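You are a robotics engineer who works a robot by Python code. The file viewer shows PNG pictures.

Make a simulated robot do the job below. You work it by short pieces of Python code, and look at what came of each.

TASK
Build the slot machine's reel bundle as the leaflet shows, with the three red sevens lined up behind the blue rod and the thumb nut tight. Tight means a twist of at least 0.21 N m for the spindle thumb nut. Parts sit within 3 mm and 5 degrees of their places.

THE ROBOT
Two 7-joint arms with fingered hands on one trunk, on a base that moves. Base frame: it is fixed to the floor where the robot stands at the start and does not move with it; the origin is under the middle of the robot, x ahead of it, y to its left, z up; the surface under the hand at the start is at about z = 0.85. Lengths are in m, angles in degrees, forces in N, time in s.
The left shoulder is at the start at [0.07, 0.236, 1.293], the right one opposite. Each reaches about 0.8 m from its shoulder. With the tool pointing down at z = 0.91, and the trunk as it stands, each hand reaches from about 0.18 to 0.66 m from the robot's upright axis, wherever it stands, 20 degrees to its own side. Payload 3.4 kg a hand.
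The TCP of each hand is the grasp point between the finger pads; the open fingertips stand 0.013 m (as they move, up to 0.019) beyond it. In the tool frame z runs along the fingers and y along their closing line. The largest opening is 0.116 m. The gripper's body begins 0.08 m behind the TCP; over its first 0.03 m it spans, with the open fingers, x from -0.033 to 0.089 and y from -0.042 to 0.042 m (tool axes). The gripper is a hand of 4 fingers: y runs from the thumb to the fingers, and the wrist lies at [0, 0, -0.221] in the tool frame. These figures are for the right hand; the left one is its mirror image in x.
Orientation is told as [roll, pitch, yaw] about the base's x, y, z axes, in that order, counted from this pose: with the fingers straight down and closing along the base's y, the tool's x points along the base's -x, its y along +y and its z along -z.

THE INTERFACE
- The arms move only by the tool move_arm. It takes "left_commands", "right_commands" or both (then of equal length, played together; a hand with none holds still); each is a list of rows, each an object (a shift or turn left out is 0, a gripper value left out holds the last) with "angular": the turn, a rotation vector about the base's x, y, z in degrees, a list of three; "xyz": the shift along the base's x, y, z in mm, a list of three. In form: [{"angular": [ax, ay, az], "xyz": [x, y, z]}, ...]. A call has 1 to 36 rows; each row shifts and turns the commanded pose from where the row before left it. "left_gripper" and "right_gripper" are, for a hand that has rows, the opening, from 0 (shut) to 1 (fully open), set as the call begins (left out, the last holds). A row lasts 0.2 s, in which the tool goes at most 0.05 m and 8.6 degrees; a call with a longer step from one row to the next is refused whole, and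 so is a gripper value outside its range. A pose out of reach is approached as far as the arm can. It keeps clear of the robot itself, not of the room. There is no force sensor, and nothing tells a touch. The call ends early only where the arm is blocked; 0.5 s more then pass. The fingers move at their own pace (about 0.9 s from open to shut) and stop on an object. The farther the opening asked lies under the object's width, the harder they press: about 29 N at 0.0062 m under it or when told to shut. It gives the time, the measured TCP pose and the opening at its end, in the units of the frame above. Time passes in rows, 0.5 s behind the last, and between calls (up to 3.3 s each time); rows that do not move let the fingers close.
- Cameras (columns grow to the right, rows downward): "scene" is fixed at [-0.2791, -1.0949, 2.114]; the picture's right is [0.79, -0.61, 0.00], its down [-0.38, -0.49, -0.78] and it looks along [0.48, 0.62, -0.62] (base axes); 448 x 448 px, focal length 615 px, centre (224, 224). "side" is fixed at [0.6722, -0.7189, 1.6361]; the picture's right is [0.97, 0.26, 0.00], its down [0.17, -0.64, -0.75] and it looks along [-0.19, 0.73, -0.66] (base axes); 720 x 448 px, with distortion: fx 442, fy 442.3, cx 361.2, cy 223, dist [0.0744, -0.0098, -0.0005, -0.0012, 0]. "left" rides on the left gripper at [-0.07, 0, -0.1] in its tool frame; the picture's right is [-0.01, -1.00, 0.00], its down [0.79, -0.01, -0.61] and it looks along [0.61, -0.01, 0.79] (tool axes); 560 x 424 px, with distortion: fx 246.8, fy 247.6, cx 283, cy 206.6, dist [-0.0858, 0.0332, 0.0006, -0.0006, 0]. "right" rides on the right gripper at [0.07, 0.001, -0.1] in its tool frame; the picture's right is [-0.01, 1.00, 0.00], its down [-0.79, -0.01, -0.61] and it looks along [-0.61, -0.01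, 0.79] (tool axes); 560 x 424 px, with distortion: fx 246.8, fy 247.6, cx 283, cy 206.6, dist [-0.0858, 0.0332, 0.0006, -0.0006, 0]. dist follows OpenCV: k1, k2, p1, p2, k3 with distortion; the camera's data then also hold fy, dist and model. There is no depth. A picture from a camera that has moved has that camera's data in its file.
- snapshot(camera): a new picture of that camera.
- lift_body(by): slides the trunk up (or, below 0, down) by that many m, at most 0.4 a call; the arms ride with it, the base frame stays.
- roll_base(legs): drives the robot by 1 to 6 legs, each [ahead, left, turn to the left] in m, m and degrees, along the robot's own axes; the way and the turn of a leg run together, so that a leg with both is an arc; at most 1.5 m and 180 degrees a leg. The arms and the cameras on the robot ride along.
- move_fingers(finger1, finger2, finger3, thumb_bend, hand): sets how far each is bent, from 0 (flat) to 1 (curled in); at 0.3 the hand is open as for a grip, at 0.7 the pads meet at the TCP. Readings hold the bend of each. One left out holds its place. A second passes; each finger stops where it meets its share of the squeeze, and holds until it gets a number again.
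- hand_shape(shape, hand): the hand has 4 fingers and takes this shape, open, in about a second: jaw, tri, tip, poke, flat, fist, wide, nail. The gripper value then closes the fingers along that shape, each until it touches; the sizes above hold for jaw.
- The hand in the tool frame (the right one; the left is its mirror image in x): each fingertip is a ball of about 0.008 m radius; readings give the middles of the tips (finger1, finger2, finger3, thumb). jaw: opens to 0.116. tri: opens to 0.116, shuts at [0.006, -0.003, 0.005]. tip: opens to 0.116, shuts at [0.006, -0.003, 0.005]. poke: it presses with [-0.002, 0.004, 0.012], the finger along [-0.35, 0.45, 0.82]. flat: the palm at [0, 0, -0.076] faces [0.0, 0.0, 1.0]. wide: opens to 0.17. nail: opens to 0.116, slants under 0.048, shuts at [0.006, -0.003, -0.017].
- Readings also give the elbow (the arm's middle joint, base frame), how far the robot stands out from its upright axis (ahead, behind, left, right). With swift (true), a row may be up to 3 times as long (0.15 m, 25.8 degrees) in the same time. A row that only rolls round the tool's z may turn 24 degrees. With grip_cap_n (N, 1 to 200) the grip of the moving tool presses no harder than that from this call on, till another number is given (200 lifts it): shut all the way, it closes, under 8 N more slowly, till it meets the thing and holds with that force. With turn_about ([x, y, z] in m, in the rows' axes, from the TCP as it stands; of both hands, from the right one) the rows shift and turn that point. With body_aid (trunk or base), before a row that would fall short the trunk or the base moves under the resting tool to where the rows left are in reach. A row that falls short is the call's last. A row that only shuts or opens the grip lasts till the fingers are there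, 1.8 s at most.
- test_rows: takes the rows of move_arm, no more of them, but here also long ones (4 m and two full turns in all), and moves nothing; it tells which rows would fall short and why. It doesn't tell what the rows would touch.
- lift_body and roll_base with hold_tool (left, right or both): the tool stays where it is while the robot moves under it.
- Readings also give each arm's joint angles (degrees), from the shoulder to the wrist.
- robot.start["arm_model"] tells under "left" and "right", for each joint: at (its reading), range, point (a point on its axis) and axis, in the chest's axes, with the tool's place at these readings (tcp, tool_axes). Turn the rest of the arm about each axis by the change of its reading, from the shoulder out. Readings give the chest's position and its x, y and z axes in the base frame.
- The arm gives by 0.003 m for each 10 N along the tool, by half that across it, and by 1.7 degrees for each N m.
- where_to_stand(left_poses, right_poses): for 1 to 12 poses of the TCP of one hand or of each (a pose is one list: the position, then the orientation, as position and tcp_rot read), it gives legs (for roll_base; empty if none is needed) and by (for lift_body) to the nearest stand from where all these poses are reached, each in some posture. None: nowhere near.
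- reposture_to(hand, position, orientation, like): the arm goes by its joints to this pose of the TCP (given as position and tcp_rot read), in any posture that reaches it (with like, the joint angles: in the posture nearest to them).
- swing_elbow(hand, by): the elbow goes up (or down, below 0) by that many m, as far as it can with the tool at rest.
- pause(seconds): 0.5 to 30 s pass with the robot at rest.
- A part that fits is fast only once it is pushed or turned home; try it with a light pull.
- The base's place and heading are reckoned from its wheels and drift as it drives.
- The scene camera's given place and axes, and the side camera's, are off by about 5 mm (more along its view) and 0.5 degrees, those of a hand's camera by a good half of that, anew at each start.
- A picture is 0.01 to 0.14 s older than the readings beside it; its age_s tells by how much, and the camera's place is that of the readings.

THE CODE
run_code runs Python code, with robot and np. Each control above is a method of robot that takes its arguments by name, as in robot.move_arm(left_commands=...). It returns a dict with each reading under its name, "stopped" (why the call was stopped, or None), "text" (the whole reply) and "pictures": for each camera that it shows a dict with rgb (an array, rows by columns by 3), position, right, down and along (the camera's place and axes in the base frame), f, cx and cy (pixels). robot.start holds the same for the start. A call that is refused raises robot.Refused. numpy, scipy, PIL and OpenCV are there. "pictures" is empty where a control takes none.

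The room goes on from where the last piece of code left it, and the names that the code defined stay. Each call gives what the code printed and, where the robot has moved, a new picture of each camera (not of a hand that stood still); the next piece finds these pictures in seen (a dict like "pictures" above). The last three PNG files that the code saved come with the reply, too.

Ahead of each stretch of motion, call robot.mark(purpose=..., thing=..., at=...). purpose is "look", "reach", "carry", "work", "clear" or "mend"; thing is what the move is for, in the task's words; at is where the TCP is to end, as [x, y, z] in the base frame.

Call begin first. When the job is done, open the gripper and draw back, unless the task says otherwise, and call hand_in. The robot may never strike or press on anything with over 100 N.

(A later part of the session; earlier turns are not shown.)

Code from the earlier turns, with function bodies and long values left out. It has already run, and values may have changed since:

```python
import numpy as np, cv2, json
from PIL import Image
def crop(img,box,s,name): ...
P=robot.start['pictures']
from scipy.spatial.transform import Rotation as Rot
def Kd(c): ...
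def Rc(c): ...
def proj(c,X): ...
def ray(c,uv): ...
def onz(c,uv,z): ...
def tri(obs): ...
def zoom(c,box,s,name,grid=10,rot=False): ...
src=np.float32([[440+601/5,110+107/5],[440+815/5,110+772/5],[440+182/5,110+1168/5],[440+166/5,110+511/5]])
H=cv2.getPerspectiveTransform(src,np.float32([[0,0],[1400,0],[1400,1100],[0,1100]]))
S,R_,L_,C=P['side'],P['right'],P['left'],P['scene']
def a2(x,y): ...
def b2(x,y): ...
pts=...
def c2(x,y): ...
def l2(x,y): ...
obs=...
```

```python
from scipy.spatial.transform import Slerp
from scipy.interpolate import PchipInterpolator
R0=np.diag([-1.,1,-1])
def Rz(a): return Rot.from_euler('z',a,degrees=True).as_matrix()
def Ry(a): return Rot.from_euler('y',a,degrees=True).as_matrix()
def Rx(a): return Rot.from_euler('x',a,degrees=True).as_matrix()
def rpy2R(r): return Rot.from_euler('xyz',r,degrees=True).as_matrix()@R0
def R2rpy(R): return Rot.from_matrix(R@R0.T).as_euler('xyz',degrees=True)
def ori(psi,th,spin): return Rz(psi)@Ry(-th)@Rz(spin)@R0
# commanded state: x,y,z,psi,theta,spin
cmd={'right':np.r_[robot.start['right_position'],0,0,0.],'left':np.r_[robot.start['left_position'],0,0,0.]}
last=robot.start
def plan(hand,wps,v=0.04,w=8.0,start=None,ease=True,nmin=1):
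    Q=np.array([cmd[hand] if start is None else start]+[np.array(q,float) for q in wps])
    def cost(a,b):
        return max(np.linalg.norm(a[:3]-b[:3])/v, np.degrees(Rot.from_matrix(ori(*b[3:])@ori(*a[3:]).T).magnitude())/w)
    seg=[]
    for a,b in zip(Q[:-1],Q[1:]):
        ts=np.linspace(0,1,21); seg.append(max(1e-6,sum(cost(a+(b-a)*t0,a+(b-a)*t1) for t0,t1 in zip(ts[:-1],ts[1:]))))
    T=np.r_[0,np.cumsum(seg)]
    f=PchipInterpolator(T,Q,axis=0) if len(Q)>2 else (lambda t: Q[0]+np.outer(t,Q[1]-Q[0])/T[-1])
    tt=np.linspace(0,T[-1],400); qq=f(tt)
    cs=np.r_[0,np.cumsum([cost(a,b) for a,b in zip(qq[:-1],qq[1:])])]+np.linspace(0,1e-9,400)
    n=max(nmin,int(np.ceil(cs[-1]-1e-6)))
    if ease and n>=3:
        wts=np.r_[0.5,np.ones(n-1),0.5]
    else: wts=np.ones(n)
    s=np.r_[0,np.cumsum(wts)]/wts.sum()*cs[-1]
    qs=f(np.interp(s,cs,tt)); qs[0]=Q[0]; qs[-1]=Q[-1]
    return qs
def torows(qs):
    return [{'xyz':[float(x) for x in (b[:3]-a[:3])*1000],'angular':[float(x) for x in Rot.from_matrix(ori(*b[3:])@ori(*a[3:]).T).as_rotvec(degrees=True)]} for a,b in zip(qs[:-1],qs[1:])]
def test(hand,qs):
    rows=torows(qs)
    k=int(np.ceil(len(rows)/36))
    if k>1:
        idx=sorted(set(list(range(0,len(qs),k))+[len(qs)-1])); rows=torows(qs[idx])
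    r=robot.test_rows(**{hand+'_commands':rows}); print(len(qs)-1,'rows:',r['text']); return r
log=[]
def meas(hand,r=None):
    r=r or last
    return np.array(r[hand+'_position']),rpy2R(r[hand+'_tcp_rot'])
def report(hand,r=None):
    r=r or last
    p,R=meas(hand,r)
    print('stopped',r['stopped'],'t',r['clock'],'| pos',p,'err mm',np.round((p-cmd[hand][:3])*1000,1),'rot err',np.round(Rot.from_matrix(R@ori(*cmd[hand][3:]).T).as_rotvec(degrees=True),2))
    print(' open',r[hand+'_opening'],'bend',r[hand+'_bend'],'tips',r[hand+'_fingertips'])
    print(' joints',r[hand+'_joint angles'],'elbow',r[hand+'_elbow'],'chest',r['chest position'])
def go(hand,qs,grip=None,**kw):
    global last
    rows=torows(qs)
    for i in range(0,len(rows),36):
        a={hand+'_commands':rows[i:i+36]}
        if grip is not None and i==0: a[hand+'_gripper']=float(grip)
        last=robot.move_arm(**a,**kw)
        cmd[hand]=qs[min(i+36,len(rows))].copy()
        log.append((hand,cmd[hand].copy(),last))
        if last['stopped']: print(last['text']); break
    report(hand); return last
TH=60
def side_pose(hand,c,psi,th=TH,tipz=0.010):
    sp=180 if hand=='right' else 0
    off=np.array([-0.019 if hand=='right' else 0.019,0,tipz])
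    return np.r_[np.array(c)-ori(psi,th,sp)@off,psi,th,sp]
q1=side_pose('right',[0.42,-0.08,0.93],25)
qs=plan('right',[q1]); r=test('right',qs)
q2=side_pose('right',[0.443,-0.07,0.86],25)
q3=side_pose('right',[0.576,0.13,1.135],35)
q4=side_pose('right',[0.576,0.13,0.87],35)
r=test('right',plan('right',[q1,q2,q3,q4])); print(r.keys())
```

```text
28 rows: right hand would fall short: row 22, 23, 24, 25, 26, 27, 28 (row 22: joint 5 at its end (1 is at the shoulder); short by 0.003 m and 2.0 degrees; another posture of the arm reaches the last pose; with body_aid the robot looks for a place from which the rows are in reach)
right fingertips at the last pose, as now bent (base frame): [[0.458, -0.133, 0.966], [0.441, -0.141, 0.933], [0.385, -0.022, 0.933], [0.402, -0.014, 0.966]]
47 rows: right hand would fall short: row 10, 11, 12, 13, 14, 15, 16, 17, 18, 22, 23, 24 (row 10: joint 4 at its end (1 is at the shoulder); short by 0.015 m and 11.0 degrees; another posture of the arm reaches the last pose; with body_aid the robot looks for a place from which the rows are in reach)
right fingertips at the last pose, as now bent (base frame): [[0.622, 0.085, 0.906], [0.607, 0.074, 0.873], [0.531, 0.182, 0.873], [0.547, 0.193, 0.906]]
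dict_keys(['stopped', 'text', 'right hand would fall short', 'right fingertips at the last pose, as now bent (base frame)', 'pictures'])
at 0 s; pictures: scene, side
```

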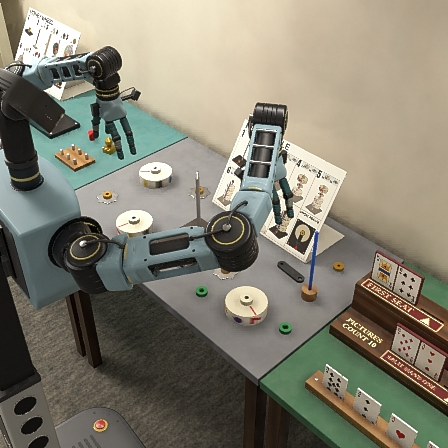

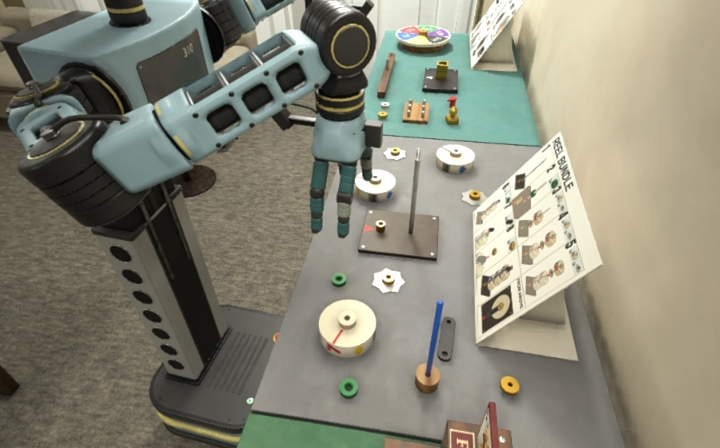

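```python
from scipy.optimize import least_squares
AM=robot.start['arm_model']
def rodr(a,t):
    K=np.array([[0,-a[2],a[1]],[a[2],0,-a[0]],[-a[1],a[0],0]]); return np.eye(3)+np.sin(t)*K+(1-np.cos(t))*K@K
AX={h:[np.array(a)/np.linalg.norm(a) for a in AM[h]['axis']] for h in AM}
chest=np.array([0.0026,0,1.2931])
def fk(h,q,ch=None):
    ch=chest if ch is None else ch
    m=AM[h]; R=np.eye(3); t=np.zeros(3); pts=[];axs=[]
    for i in range(7):
        p=np.array(m['point'][i]); pts.append(R@p+t+ch); axs.append(R@AX[h][i])
        Ri=rodr(AX[h][i],np.radians(q[i]-m['at'][i]))
        t=t+R@(p-Ri@p); R=R@Ri
    return R@np.array(m['tcp'])+t+ch, R@np.array(m['tool_axes']).T, np.array(pts), np.array(axs)
def iktrack(h,qs,q0,ch=None,elbow=None,verbose=True,every=3):
    q=np.array(q0,float); rng=np.array(AM[h]['range']); out=[]
    for k,s in enumerate(qs):
        Rt=ori(*s[3:])
        for it in range(30):
            p,R,pts,axs=fk(h,q,ch)
            e=np.r_[s[:3]-p,0.2*Rot.from_matrix(Rt@R.T).as_rotvec()]
            J=np.r_[np.cross(axs,p-pts).T,0.2*axs.T]
            dq=J.T@np.linalg.solve(J@J.T+1e-4*np.eye(6),e)
            q=np.clip(q+np.degrees(dq),rng[:,0],rng[:,1])
            if np.linalg.norm(e)<1e-5: break
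        out.append(q.copy())
        if verbose and (k%every==0 or k==len(qs)-1): print(k,np.round(s,3),np.round(q),'elb',np.round(pts[3],2),'err',round(np.linalg.norm(e),4))
    return np.array(out)
def family(h,s,ch=None,n=60,seed=0):
    rng=np.array(AM[h]['range']); rs=np.random.RandomState(seed); sol=[]
    for i in range(n):
        q0=rng[:,0]+(rng[:,1]-rng[:,0])*rs.uniform(0.1,0.9,7)
        q=iktrack(h,[s,s,s],q0,ch,verbose=False)[-1]
        p,R,pts,_=fk(h,q,ch)
        if np.linalg.norm(p-s[:3])<1e-3 and Rot.from_matrix(R@ori(*s[3:]).T).magnitude()<0.01: sol.append(np.r_[q,pts[3]])
    sol=np.array(sol)
    return sol[np.argsort(sol[:,9])] if len(sol) else sol
o=iktrack('right',plan('right',[q1,q2,q3,q4]),robot.start['right_joint angles'])
for nm,s in [('q2',q2),('q3',q3),('q4',q4)]:
    print(nm); print(np.round(family('right',s,n=30),2))
```

```text
0 [ 0.519 -0.239  1.24   0.     0.     0.   ] [104.  42. -80.  80. -83. 111. 130.] elb [ 0.28 -0.4   1.35] err 0.0
3 [ 0.505 -0.23   1.239  2.315  5.556 16.667] [103.  47. -78.  91. -84. 107. 116.] elb [ 0.27 -0.42  1.35] err 0.0
6 [ 0.49  -0.219  1.236  5.095 12.229 36.688] [102.  52. -77. 103. -86. 102.  99.] elb [ 0.25 -0.43  1.34] err 0.0
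9 [ 0.475 -0.208  1.229  7.883 18.919 56.757] [101.  57. -75. 113. -89.  97.  82.] elb [ 0.24 -0.45  1.33] err 0.0
12 [ 0.462 -0.196  1.22  10.681 25.635 76.904] [ 99.  62. -75. 123. -94.  91.  64.] elb [ 0.22 -0.46  1.33] err 0.0
15 [ 0.45  -0.183  1.205 13.493 32.384 97.153] [  97.   66.  -76.  133. -100.   84.   47.] elb [ 0.2  -0.47  1.32] err 0.0
18 [  0.44   -0.168   1.184  16.324  39.177 117.532] [  94.   70.  -79.  141. -110.   76.   30.] elb [ 0.19 -0.48  1.31] err 0.0
21 [  0.431  -0.152   1.154  19.177  46.024 138.072] [  89.   74.  -85.  144. -127.   68.   15.] elb [ 0.17 -0.49  1.29] err 0.0363
24 [  0.424  -0.13    1.106  22.055  52.932 158.797] [  80.   73.  -96.  144. -155.   61.    4.] elb [ 0.17 -0.49  1.27] err 0.0649
27 [  0.421  -0.097   1.01   24.642  59.142 177.426] [  45.   63.  -87.  144. -164.   59.  -10.] elb [ 0.18 -0.47  1.19] err 0.1247
30 [  0.434  -0.074   0.896  25.     60.    180.   ] [ -29.   -4.  -13.  116. -164.   32. -120.] elb [-0.04 -0.21  1.04] err 0.0009
33 [  0.492  -0.013   0.945  27.322  60.    180.   ] [ -19.  -23.  -11.  112. -164.   44. -130.] elb [ 0.02 -0.12  1.05] err 0.0293
36 [  0.532   0.051   1.037  30.646  60.    180.   ] [  26.   16.  -51.  110. -164.   59.  -59.] elb [ 0.2  -0.29  1.06] err 0.0612
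39 [  0.568   0.114   1.131  34.075  60.    180.   ] [  58.   12.  -66.   98. -160.   62.  -46.] elb [ 0.31 -0.27  1.16] err 0.0
42 [  0.577   0.13    1.069  35.     60.    180.   ] [  55.   10.  -71.   90. -164.   53.  -43.] elb [ 0.3  -0.26  1.15] err 0.0022
45 [  0.577   0.13    0.951  35.     60.    180.   ] [  68.    7. -106.   76. -164.   37.   -3.] elb [ 0.32 -0.24  1.18] err 0.0527
47 [  0.577   0.13    0.891  35.     60.    180.   ] [  83.  -16. -147.   64. -164.   34.   54.] elb [ 0.32 -0.14  1.24] err 0.0718
q2
[[ -25.64   -1.67  -14.4   111.73   14.2   -29.67   64.61   -0.02   -0.22    1.03]
 [ -17.08   19.55  -29.33  111.74   -7.9   -28.46  108.25    0.02   -0.31    1.04]
 [ -16.97   19.74  -29.49  111.74   -8.1   -28.49  108.66    0.02   -0.32    1.04]
 [ -26.17   -3.82  -13.14  111.71 -164.     30.18 -119.29   -0.03   -0.21    1.04]
 [ -26.17   -3.82  -13.14  111.71 -164.     30.18 -119.29   -0.03   -0.21    1.04]
 [ -27.28   -9.18  -10.05  111.73   20.04  -31.75   51.46   -0.03   -0.19    1.04]
 [ -28.2   -15.32   -6.61  111.73   23.79  -33.87   41.74   -0.03   -0.16    1.05]
 [ -28.84  -23.     -2.3   111.73   27.26  -36.91   30.76   -0.03   -0.13    1.06]
 [ -28.84  -23.     -2.3   111.73   27.26  -36.91   30.76   -0.03   -0.13    1.06]
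 [   0.4    37.65  -51.91  111.72  154.8    34.96  -31.82    0.09   -0.39    1.06]
 [  22.18   45.51  -77.15  111.74  -30.49  -42.8   171.41    0.16   -0.41    1.1 ]
 [  22.9    45.62  -77.96  111.74  -30.56  -43.04  172.      0.16   -0.41    1.1 ]
 [  22.9    45.62  -77.96  111.74  -30.56  -43.04  172.      0.16   -0.41    1.1 ]
 [  22.9    45.62  -77.96  111.74  -30.56  -43.04  172.      0.16   -0.41    1.1 ]
 [  44.1    45.63 -101.91  111.75  -31.03  -50.02 -172.      0.21   -0.41    1.14]
 [  73.56   32.53 -136.47  111.75  -26.5   -61.72 -146.72    0.29   -0.37    1.21]
 [  76.03   30.2  -139.59  111.74  154.38   62.98   36.2     0.3    -0.36    1.21]
 [  81.6    23.51 -147.    111.75  -22.98  -66.13 -136.12    0.32   -0.33    1.23]]
q3
[[  29.26  -23.    -28.66   94.23   -2.8   -70.7    88.28    0.21   -0.12    1.09]
 [  29.26  -23.    -28.66   94.23   -2.8   -70.7    88.28    0.21   -0.12    1.09]
 [  37.13  -11.51  -37.9    94.23    5.67  -70.39  101.53    0.25   -0.16    1.1 ]
 [  39.94   -8.16  -41.07   94.24    8.33  -69.91  105.71    0.26   -0.18    1.1 ]
 [  49.33    0.85  -51.44   94.23 -164.     67.4   -61.87    0.29   -0.22    1.13]
 [  54.52    4.58  -57.05   94.23 -160.43   65.63  -55.83    0.3    -0.23    1.15]
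 [  88.95   13.77  -93.55   94.25   35.5   -50.39  157.6     0.34   -0.27    1.29]
 [  89.85   13.7   -94.51   94.25   35.78  -49.92  158.45    0.34   -0.27    1.29]
 [  92.28   13.46  -97.07   94.25   36.5   -48.65  160.75    0.34   -0.27    1.3 ]
 [  93.7    13.28  -98.58   94.24 -143.11   47.88  -17.88    0.34   -0.27    1.31]
 [  97.24   12.64 -102.31   94.25   37.8   -45.95  165.6     0.34   -0.27    1.32]
 [ 120.89    1.55 -127.55   94.25   38.7   -30.92 -164.48    0.31   -0.22    1.42]
 [ 138.29  -17.36 -147.     94.23 -162.9    18.98   65.4     0.26   -0.14    1.47]
 [ 138.29  -17.37 -147.     94.23 -162.91   18.98   65.41    0.26   -0.14    1.47]]
q4
[[  13.9   -23.    -18.93   62.6     0.74  -25.65   70.29    0.16   -0.12    1.06]
 [  13.9   -23.    -18.93   62.6     0.74  -25.65   70.29    0.16   -0.12    1.06]
 [  13.9   -23.    -18.93   62.6     0.74  -25.65   70.29    0.16   -0.12    1.06]
 [  32.92   -0.74  -61.74   62.61   -6.65  -27.22  131.42    0.23   -0.21    1.07]
 [  48.76    3.59  -87.8    62.62   -8.03  -29.2   162.95    0.28   -0.22    1.11]
 [  51.22    3.6   -91.74   62.62   -8.04  -29.51  167.46    0.28   -0.22    1.12]
 [  74.19   -5.46 -130.72   62.62   -5.57  -32.36 -148.56    0.32   -0.19    1.2 ]
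 [  80.25  -11.91 -143.41   62.62   -3.91  -33.03 -133.81    0.33   -0.16    1.23]
 [  81.74  -14.   -147.     62.62   -3.38  -33.17 -129.59    0.32   -0.15    1.23]]
at 0 s; pictures: none, as the robot has not moved
```

```python
q1=side_pose('right',[0.41,-0.085,0.935],25)
F=family('right',q1,n=40); print(np.round(F[F[:,5]<0],2))
like=iktrack('right',[q1]*3,[-15,25,-30,115,-5,-35,110],verbose=False)[-1]; print(like)
qa=np.array(robot.start['right_joint angles'])
for t in np.linspace(0,1,11):
    p,R,pts,_=fk('right',qa+(like-qa)*t); print(round(t,1),np.round(p,3),np.round(R[:,2],2),'wrist',np.round(pts[5],2))
for nm,s in [('starB',side_pose('left',[0.459,0.516,0.86],10)),('top',side_pose('left',[0.576,0.13,1.135],-15)),('low',side_pose('left',[0.576,0.13,0.93],-15))]:
    F=family('left',s,n=30); print(nm); print(np.round(F,2))
```

```text
[[ -29.99   13.08  -20.    131.53    2.38  -39.22   88.24   -0.04   -0.29    1.05]
 [ -22.9    27.99  -28.13  131.53   -7.35  -39.89  111.84   -0.     -0.35    1.06]
 [ -35.74   -6.68  -12.57  131.52   13.7   -41.92   59.32   -0.07   -0.2     1.06]
 [ -19.48   33.09  -31.88  131.53  -10.58  -40.74  120.1     0.01   -0.37    1.06]
 [ -37.23  -13.93  -10.3   131.52   16.92  -43.72   49.67   -0.07   -0.17    1.07]
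 [ -38.24  -19.71   -8.59  131.52   19.07  -45.38   42.37   -0.07   -0.14    1.07]
 [ 168.25  138.45  139.81  131.53  -15.63  -42.94  134.16    0.05   -0.4     1.08]
 [ 169.46  137.41  138.53  131.53  -16.21  -43.28  135.93    0.05   -0.41    1.08]
 [ 170.    136.97  137.95  131.53  -16.46  -43.44  136.7     0.05   -0.41    1.08]
 [ -38.75  -23.     -7.64  131.52   20.12  -46.4    38.36   -0.06   -0.13    1.08]
 [ -38.75  -23.     -7.64  131.52   20.12  -46.4    38.36   -0.06   -0.13    1.08]
 [   6.51   52.23  -59.24  131.53  -21.2   -47.74  154.2     0.11   -0.44    1.11]
 [  33.49   57.07  -86.98  131.54  -24.04  -53.53  172.      0.17   -0.45    1.15]
 [  33.49   57.07  -86.98  131.54  -24.04  -53.53  172.      0.17   -0.45    1.15]
 [  33.49   57.07  -86.98  131.54  -24.04  -53.53  172.      0.17   -0.45    1.15]
 [  61.25   53.87 -115.49  131.54  -24.54  -59.6  -172.      0.22   -0.44    1.2 ]
 [  86.89   39.4  -142.24  131.54  -22.11  -67.92 -150.79    0.29   -0.4     1.26]
 [  88.58   37.64 -144.04  131.54  -21.71  -68.67 -148.77    0.3    -0.39    1.27]
 [  91.32   34.4  -147.    131.54  -20.93  -69.98 -145.18    0.3    -0.38    1.28]]
[-23.0807  27.6815 -27.9269 131.5285  -7.1571 -39.85   111.3435]
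0.0 [ 0.513 -0.238  1.243] [ 0.01 -0.   -1.  ] wrist [ 0.51 -0.24  1.46]
0.1 [ 0.504 -0.142  1.182] [-0.06  0.31 -0.95] wrist [ 0.52 -0.21  1.39]
0.2 [ 0.474 -0.052  1.151] [-0.16  0.6  -0.78] wrist [ 0.51 -0.19  1.32]
0.3 [0.443 0.018 1.151] [-0.21  0.83 -0.51] wrist [ 0.49 -0.17  1.26]
0.4 [0.427 0.061 1.17 ] [-0.16  0.97 -0.19] wrist [ 0.46 -0.15  1.21]
0.5 [0.43  0.076 1.19 ] [0.01 1.   0.09] wrist [ 0.43 -0.14  1.17]
0.6 [0.451 0.066 1.192] [0.26 0.93 0.25] wrist [ 0.39 -0.14  1.14]
0.7 [0.474 0.036 1.165] [0.54 0.8  0.26] wrist [ 0.35 -0.14  1.11]
0.8 [ 0.483 -0.004  1.11 ] [0.76 0.64 0.1 ] wrist [ 0.32 -0.15  1.09]
0.9 [ 0.465 -0.046  1.034] [ 0.85  0.49 -0.18] wrist [ 0.28 -0.15  1.07]
1.0 [ 0.411 -0.085  0.956] [ 0.78  0.37 -0.5 ] wrist [ 0.24 -0.17  1.07]
starB
[[  -1.72   -2.36   50.92   93.24   48.08  -49.43   30.36    0.08    0.25    1.02]
 [  -1.19   -2.79   51.53   93.24   47.78  -49.9    29.81    0.08    0.25    1.02]
 [   8.26   -8.95   62.15   93.24   42.42  -57.16   20.84    0.12    0.22    1.02]
 [  18.22  -12.98   73.14   93.25   36.59  -63.3    12.28    0.16    0.2     1.04]
 [ -18.49   17.12   30.75   93.24   55.51  -30.87   52.63    0.01    0.33    1.04]
 [ -19.13   18.15   29.92   93.24   55.6   -29.97   53.85    0.01    0.33    1.04]
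 [ -22.92   24.98   24.71   93.21 -124.81   24.17 -117.5    -0.      0.36    1.06]
 [  34.62  -15.21   91.01   93.25   26.5   -70.98   -1.22    0.22    0.19    1.07]
 [  39.13  -14.94   95.92   93.25   23.53  -72.67   -5.01    0.24    0.19    1.08]
 [  42.58  -14.5    99.69   93.24 -158.8    73.82  172.      0.25    0.19    1.09]
 [  43.38  -14.35  100.55   93.25   20.63  -74.09   -8.67    0.25    0.2     1.09]
 [ -29.42   40.59   13.99   93.24   39.87  -12.65   95.11   -0.01    0.42    1.1 ]
 [  49.83  -12.79  107.61   93.24 -164.     75.93  165.53    0.27    0.2     1.11]
 [ -32.74   54.64    4.23   93.21  164.      9.35  -14.45    0.01    0.46    1.15]
 [  69.48   -2.05  129.51   93.25   -0.88  -78.63  -34.99    0.32    0.25    1.18]
 [ -30.01   71.38  -12.73   93.22  127.83   18.93   39.05    0.05    0.49    1.2 ]
 [ 163.21  100.62  147.     93.25  -55.47  -25.33 -128.55    0.07    0.5     1.22]
 [ -12.83   80.34  -37.85   93.23  124.47   26.18   52.77    0.08    0.5     1.23]
 [  -7.16   81.35  -44.65   93.22  -55.69  -27.22 -125.61    0.08    0.5     1.23]
 [   7.56   82.89  -61.39   93.22  -55.71  -29.12 -122.87    0.09    0.5     1.24]
 [  83.01   12.76  145.59   93.25  164.     75.93  126.54    0.33    0.31    1.24]
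 [  83.01   12.76  145.59   93.25  164.     75.93  126.54    0.33    0.31    1.24]
 [  15.07   83.31  -69.66   93.23  124.39   29.84   58.11    0.09    0.5     1.24]
 [  58.83   82.96 -117.55   93.23  -55.07  -33.7  -116.81    0.11    0.5     1.25]]
top
[[  17.46  -18.77   -2.73  122.6    -3.09  -82.44   72.54    0.17    0.15    1.06]
 [  17.41  -19.79   -2.28  122.6    -3.58  -82.38   71.6     0.17    0.14    1.06]
 [  17.32  -23.     -0.88  122.6    -5.11  -82.16   68.64    0.17    0.13    1.06]
 [  17.32  -23.     -0.88  122.6    -5.11  -82.16   68.64    0.17    0.13    1.06]
 [  37.53   38.82  -37.08  122.61   23.45  -71.83  128.15    0.22    0.39    1.13]
 [  43.53   44.1   -44.15  122.59 -154.4    69.17  -45.76    0.23    0.41    1.16]
 [  44.7    44.93  -45.49  122.59 -154.07   68.71  -44.72    0.23    0.41    1.16]
 [ 105.81   53.58 -112.32  122.63   31.38  -50.73  172.      0.25    0.44    1.33]
 [ 125.03   45.39 -133.72  122.64   29.44  -43.79 -172.      0.25    0.42    1.4 ]
 [ -50.71  137.84   41.31  122.59 -151.73   41.78   13.23    0.25    0.41    1.41]
 [ -46.92  141.4    36.81  122.59 -153.28   39.84   18.93    0.25    0.39    1.43]
 [ 136.22   35.02 -147.    122.64   24.87  -38.13 -155.3     0.25    0.38    1.45]
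 [ -42.29  147.     31.06  122.62   23.71  -37.23 -152.05    0.25    0.37    1.45]
 [ -42.29  147.     31.06  122.62   23.71  -37.23 -152.05    0.25    0.37    1.45]]
low
[[  -1.84   -8.46   -4.08  104.1     7.42  -44.68   71.69    0.09    0.19    1.02]
 [  -2.05  -13.83   -0.41  104.1     7.96  -45.33   64.82    0.09    0.17    1.03]
 [  -1.57  -23.      6.09  104.1     8.62  -46.55   53.28    0.09    0.13    1.04]
 [  12.22   29.88  -36.46  104.1     0.16  -41.96  126.59    0.14    0.36    1.06]
 [  30.85   43.05  -61.53  104.1    -3.92  -42.56  153.63    0.19    0.4     1.11]
 [  49.56   47.14  -84.42  104.11   -6.26  -43.68  172.      0.23    0.42    1.16]
 [  49.56   47.14  -84.42  104.11   -6.26  -43.68  172.      0.23    0.42    1.16]
 [  67.48   46.01 -106.03  104.11   -7.8   -45.07 -172.      0.26    0.41    1.21]
 [  67.48   46.01 -106.03  104.11   -7.8   -45.07 -172.      0.26    0.41    1.21]
 [  98.43   27.06 -147.    104.12   -8.89  -49.35 -133.69    0.32    0.35    1.31]]
at 0 s; pictures: none, as the robot has not moved
```

```python
views=[dict(name=k,cam=k,c=v,r=robot.start) for k,v in P.items()]
robot.mark(purpose='reach',thing='green spacer',at=[float(x) for x in q1[:3]])
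last=robot.reposture_to(hand='right',position=[float(x) for x in q1[:3]],orientation=[float(x) for x in R2rpy(ori(*q1[3:]))],like=[float(x) for x in like])
cmd['right']=q1.copy(); report('right'); print(last['text'])
```

```text
stopped None t 3.6 | pos [ 0.4121 -0.0848  0.9558] err mm [ 1.3 -0.2 -0.7] rot err [-0.18  0.03  0.04]
 open 0.1159 bend [0.3, 0.3, 0.3, 0.3] tips [[0.0191, 0.0656, 0.0049], [-0.0194, 0.0665, 0.0048], [-0.0188, -0.0667, 0.0051], [0.0186, -0.0657, 0.0048]]
 joints [-22.5, 29.1, -28.8, 131.7, -8.3, -39.9, 113.4] elbow [-0.0021, -0.358, 1.0606] chest [0.0016, -0.0009, 1.2932]
clock: 3.6
left_position: [0.361, 0.1976, 1.2538]
left_tcp_rot: [-0.1, 0.1, 0.1]
left_opening: 0.1159
left_shape: jaw
left_bend: [0.3, 0.3, 0.3, 0.3]
left_fingertips: [[-0.0196, 0.0656, 0.0049], [0.019, 0.0658, 0.0043], [0.0184, -0.0657, 0.0053], [-0.0181, -0.0655, 0.005]]
left_joint angles: [112.4, 56.7, -79.2, 118.7, -63.7, 109.0, -22.2]
left_elbow: [0.2302, 0.4473, 1.366]
right_position: [0.4121, -0.0848, 0.9558]
right_tcp_rot: [0.3, 59.9, -154.7]
right_opening: 0.1159
right_shape: jaw
right_bend: [0.3, 0.3, 0.3, 0.3]
right_fingertips: [[0.0191, 0.0656, 0.0049], [-0.0194, 0.0665, 0.0048], [-0.0188, -0.0667, 0.0051], [0.0186, -0.0657, 0.0048]]
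right_joint angles: [-22.5, 29.1, -28.8, 131.7, -8.3, -39.9, 113.4]
right_elbow: [-0.0021, -0.358, 1.0606]
trunk travel left (down, up): [-0.8, 0.14]
robot x, y, heading: [0.0016, -0.0038, -0.2]
stands out: [0.464, 0.263, 0.516, 0.429]
chest position: [0.0016, -0.0009, 1.2932]
chest axes: [[1.0, -0.0001, -0.0017], [0.0001, 1.0, -0.0003], [0.0017, 0.0003, 1.0]]
at 4 s; pictures: scene, right, side
```

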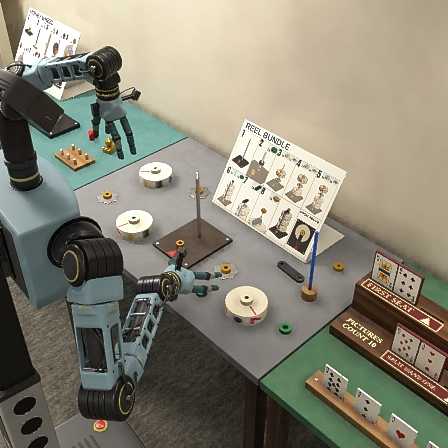

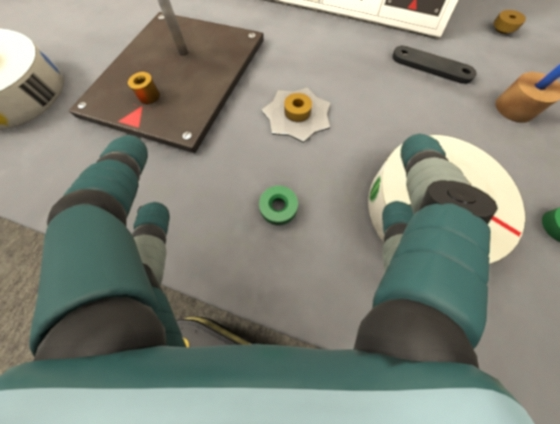

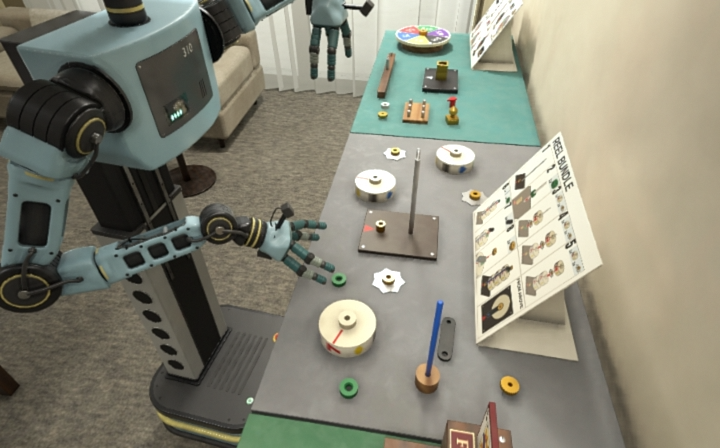

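```python
V={'r0':R_,'l0':L_,'S':S,'C':C}
V['r1']=seen['right']; V['S1']=seen['side']; V['C1']=seen['scene']
RD={'r0':robot.start,'l0':robot.start,'r1':last}
print({k:v for k,v in seen['right'].items() if k!='rgb'})
for k,h in [('r0','right'),('r1','right'),('l0','left')]:
    p,R=meas(h,RD[k]); print(k,R.T@(V[k]['position']-p),(Rc(V[k])@R).ravel())
zoom(V['r1'],(240,75,350,235),8,'a.png')
zoom(V['r1'],(60,0,280,160),6,'b.png')
zoom(V['r1'],(360,0,560,280),4.5,'c.png')
```

```text
{'position': array([ 0.3669, -0.1075,  1.0636]), 'right': array([ 0.4192, -0.9078, -0.0057]), 'down': array([-0.8397, -0.3853, -0.383 ]), 'along': array([ 0.3455,  0.1653, -0.9238]), 'f': 246.8, 'cx': 283.0, 'cy': 206.6, 'fy': 247.6, 'dist': array([-0.0858,  0.0332,  0.0006, -0.0006,  0.    ]), 'model': 'radial', 'age_s': 0.139}
r0 [ 0.072   0.0019 -0.0992] [-0.0096  1.      0.0001 -0.7934 -0.0076 -0.6086 -0.6086 -0.0059  0.7935]
r1 [ 0.0679  0.0017 -0.0978] [-0.0094  1.      0.0003 -0.7946 -0.0073 -0.6071 -0.6071 -0.006   0.7946]
l0 [-0.0708 -0.0005 -0.0976] [-0.011  -0.9999  0.0018  0.7938 -0.0098 -0.6081  0.6081 -0.0053  0.7939]
at 4 s; pictures: a.png, b.png, c.png
```

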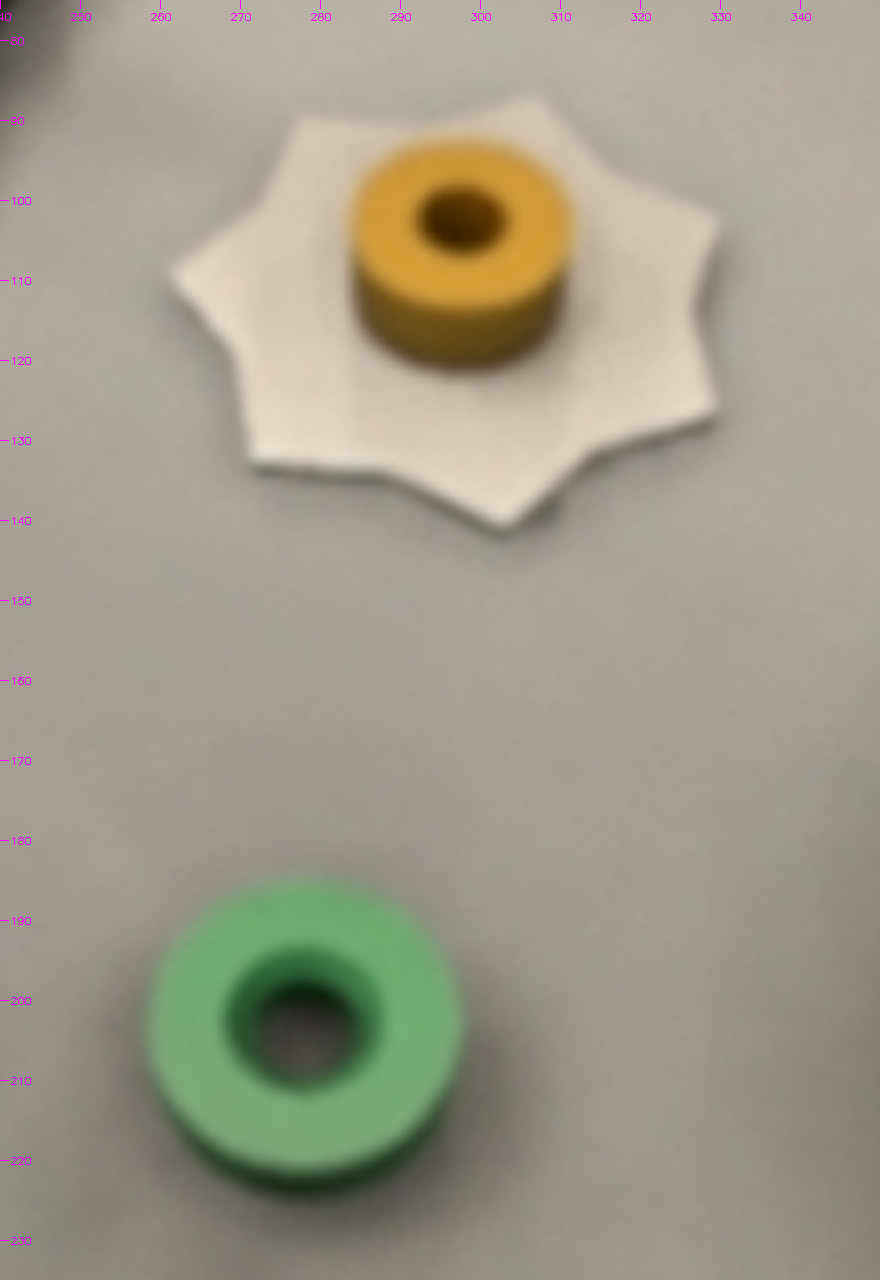

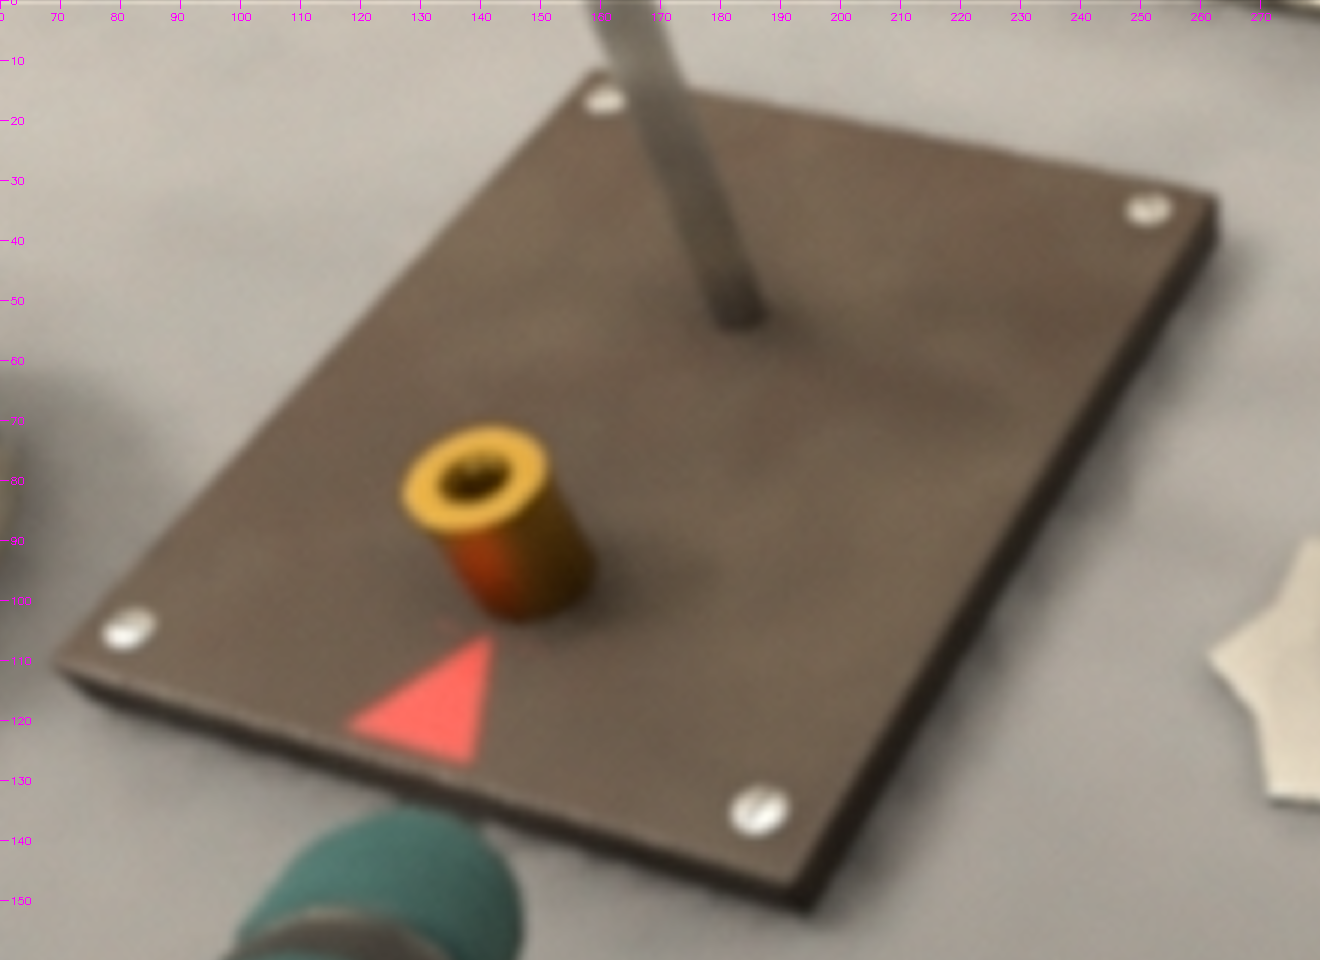

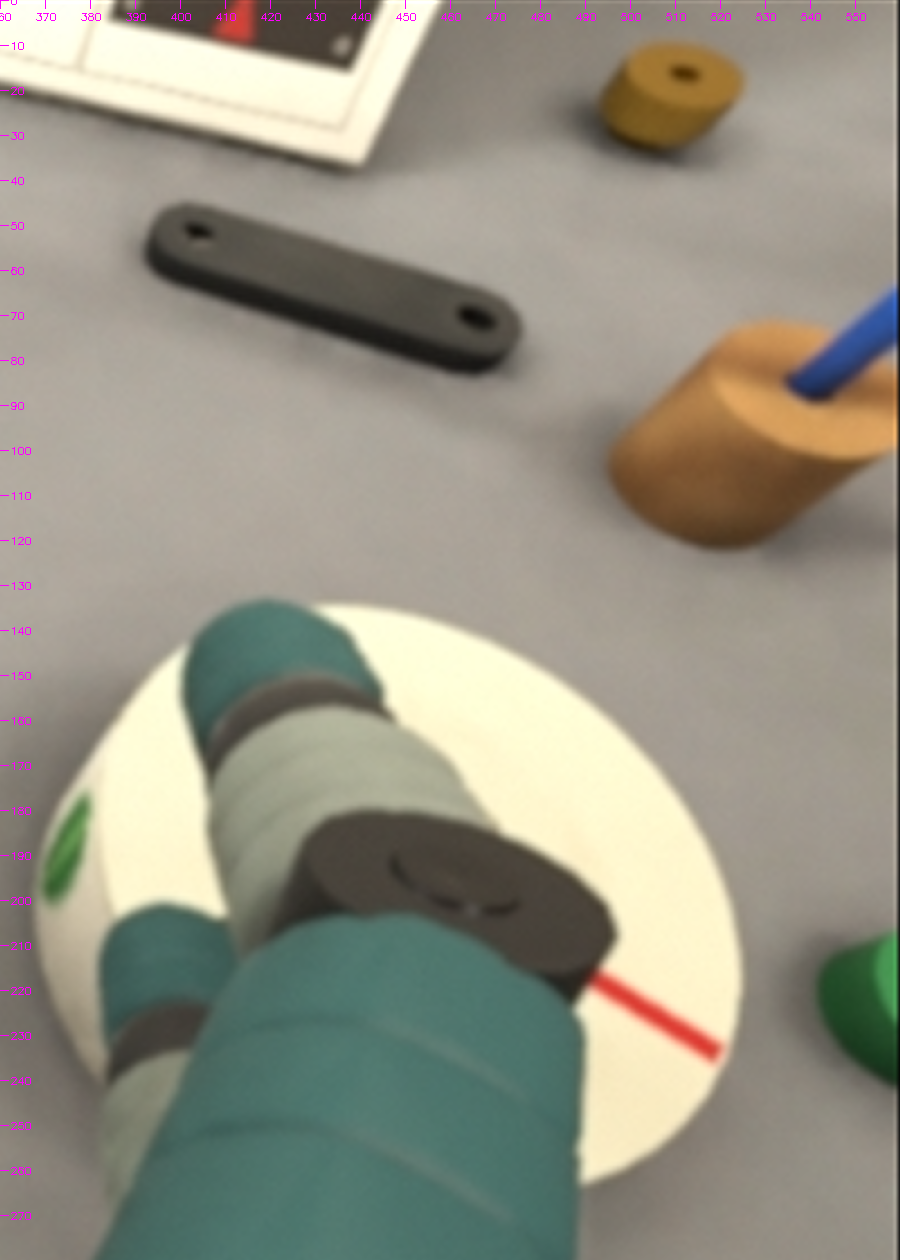

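```python
zoom(V['C1'],(150,160,260,310),8,'a.png')
zoom(V['S1'],(350,140,450,265),9,'b.png')
def z_(x0,y0,s): return lambda x,y:(x0+x/s,y0+y/s)
ra=z_(240,75,8); rb=z_(60,0,6); rc=z_(360,0,4.5)
OB=[]
def ob(view,name,uv,sig=0.5): OB.append((view,name,np.array(uv,float),sig))
vn={id(S):'S',id(R_):'r0',id(L_):'l0',id(C):'C'}
for k,o in obs.items():
    for c,uv in o: ob(vn[id(c)],k,uv,0.5)
for k,k2 in [('starA','starA'),('socket','socket'),('spindle foot','spfoot'),('screw1','s1'),('screw2','s2'),('screw3','s3')]:
    ob('S',k2,pts[k][0]); ob('r0',k2,pts[k][1])
ob('S','s4',a2(593,556))
for k,uv in [('greenA',ra(304,1019)),('starA',ra(462,220)),('socket',rb(475,479)),('spfoot',rb(739,313)),('s1',rb(759,811)),('s2',rb(129,629)),('s3',rb(604,100)),('s4',rb(1148,209)),('linkA',rc(198,231)),('linkB',rc(477,317)),('nut',rc(684,74)),('rodfoot',rc(809,386))]: ob('r1',k,uv)
ob('l0','s2',l2(722,4),1.0)
MOUNT={'right':np.array([0.07,0.001,-0.1]),'left':np.array([-0.07,0,-0.1])}
MR={'right':(Rc(V['r0'])@meas('right',RD['r0'])[1]+Rc(V['r1'])@meas('right',RD['r1'])[1])/2,'left':Rc(V['l0'])@meas('left',RD['l0'])[1]}
for h in MR:
    u,s,vt=np.linalg.svd(MR[h]); MR[h]=u@vt
TP={}   # best guess of the tool pose for each hand view
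def addview(name,hand,c,r,cm=None):
    V[name]=c; RD[name]=r
    p,R=meas(hand,r)
    Rcam=Rc(c).T@MR[hand]
    Rs=[R,Rcam]; Rm=Rot.from_matrix(np.array(Rs)).mean().as_matrix()
    ps=[p,c['position']-Rm@MOUNT[hand]]
    if cm is not None: ps.append(cm[:3])
    TP[name]=(hand,np.mean(ps,0),Rm)
    return np.round((np.array(ps)-np.mean(ps,0))*1000,1)
print(addview('r0','right',V['r0'],RD['r0']),addview('l0','left',V['l0'],RD['l0']),addview('r1','right',V['r1'],RD['r1'],cmd['right']))
CAL={'S':np.zeros(6),'C':np.zeros(6),'right':np.zeros(6),'left':np.zeros(6)}; DV={}; X={}
def handcam(hand,p,R,cal=None,img=None):
    cal=CAL[hand] if cal is None else cal
    c=dict(V['r0']); M=Rot.from_rotvec(cal[3:]).as_matrix()@MR[hand]@R.T
    c.update(position=p+R@(MOUNT[hand]+cal[:3]),right=M[0],down=M[1],along=M[2],rgb=img); return c
def cam(name,cal=None,dv=None):
    cal=cal or CAL; dv=DV if dv is None else dv
    if name in TP:
        h,p,R=TP[name]; d=dv.get(name,np.zeros(6))
        return handcam(h,p+d[:3],Rot.from_rotvec(d[3:]).as_matrix()@R,cal[h],V[name]['rgb'])
    k=name[0]; c=dict(V[name]); M=Rot.from_rotvec(cal[k][3:]).as_matrix()@Rc(V[k])
    c.update(position=V[k]['position']+cal[k][:3],right=M[0],down=M[1],along=M[2]); return c
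EXTRA=[]
def ba(show=True):
    names=sorted({o[1] for o in OB}); vs=sorted({o[0] for o in OB if o[0] in TP}); ks=list(CAL)
    for n in names:
        if n not in X:
            oo=[(cam(o[0]),o[2]) for o in OB if o[1]==n]
            X[n]=tri(oo)[0] if len(oo)>1 else onz(oo[0][0],oo[0][1],0.86)[0]
    byv={}
    for o in OB: byv.setdefault(o[0],[]).append(o)
    def unpack(x):
        cal={k:x[6*i:6*i+6] for i,k in enumerate(ks)}; o=6*len(ks)
        dv={v:x[o+6*i:o+6*i+6] for i,v in enumerate(vs)}; o+=6*len(vs)
        return cal,dv,{n:x[o+3*i:o+3*i+3] for i,n in enumerate(names)}
    def res(x):
        cal,dv,Xs=unpack(x); r=[]
        for v,oo in byv.items():
            pr=proj(cam(v,cal,dv),[Xs[o[1]] for o in oo]); r.append(((pr-[o[2] for o in oo])/np.array([o[3] for o in oo])[:,None]).ravel())
        for k in ks:
            sp,sr=(0.005,0.5) if k in 'SC' else (0.0025,0.3); r.append(np.r_[cal[k][:3]/sp,cal[k][3:]/np.radians(sr)])
        for v in vs: r.append(np.r_[dv[v][:3]/0.0008,dv[v][3:]/np.radians(0.12)])
        for n in names: r.append((Xs[n]-X[n])/0.2)
        for e in EXTRA: r.append(np.atleast_1d(e(Xs,cal)))
        return np.concatenate(r)
    x0=np.concatenate([CAL[k] for k in ks]+[DV.get(v,np.zeros(6)) for v in vs]+[X[n] for n in names])
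    s=least_squares(res,x0,x_scale=1e-3,loss='soft_l1',f_scale=2.0,max_nfev=30)
    cal,dv,Xs=unpack(s.x); CAL.update(cal); DV.update(dv); X.update(Xs)
    sd=np.sqrt(np.diag(np.linalg.pinv(s.jac.T@s.jac))); _,_,sX=unpack(sd)
    if show:
        for k in ks: print(k,np.round(CAL[k][:3]*1000,1),np.round(np.degrees(CAL[k][3:]),2))
        for v in vs: print(v,np.round(DV[v][:3]*1000,1),np.round(np.degrees(DV[v][3:]),2))
        for n in names: print(n,X[n],np.round(sX[n]*1000,1),' '.join('%s(%.1f,%.1f)'%(o[0],*(proj(cam(o[0]),X[n])[0]-o[2])) for o in OB if o[1]==n))
EXTRA.append(lambda Xs,cal: np.array([Xs['s1'][2]-Xs['s2'][2],Xs['s1'][2]-Xs['s3'][2],Xs['s1'][2]-Xs['s4'][2],Xs['greenA'][2]-Xs['greenB'][2],Xs['reelA'][2]-Xs['reelB'][2],Xs['reelA'][2]-Xs['reelC'][2],Xs['starA'][2]-Xs['starB'][2],Xs['starA'][2]-Xs['starC'][2],Xs['linkA'][2]-Xs['linkB'][2]])/0.0005)
EXTRA.append(lambda Xs,cal: np.r_[Xs['sptop'][:2]-Xs['spfoot'][:2],Xs['spshoulder'][:2]-Xs['spfoot'][:2]]/0.0004)
ba()
```

```text
Traceback (most recent call last):
  File "code10", line 12, in <module>
    ob('S',k2,pts[k][0]); ob('r0',k2,pts[k][1])
              ~~~^^^
IndexError: only integers, slices (`:`), ellipsis (`...`), numpy.newaxis (`None`) and integer or boolean arrays are valid indices
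at 4 s; pictures: a.png, b.png
```

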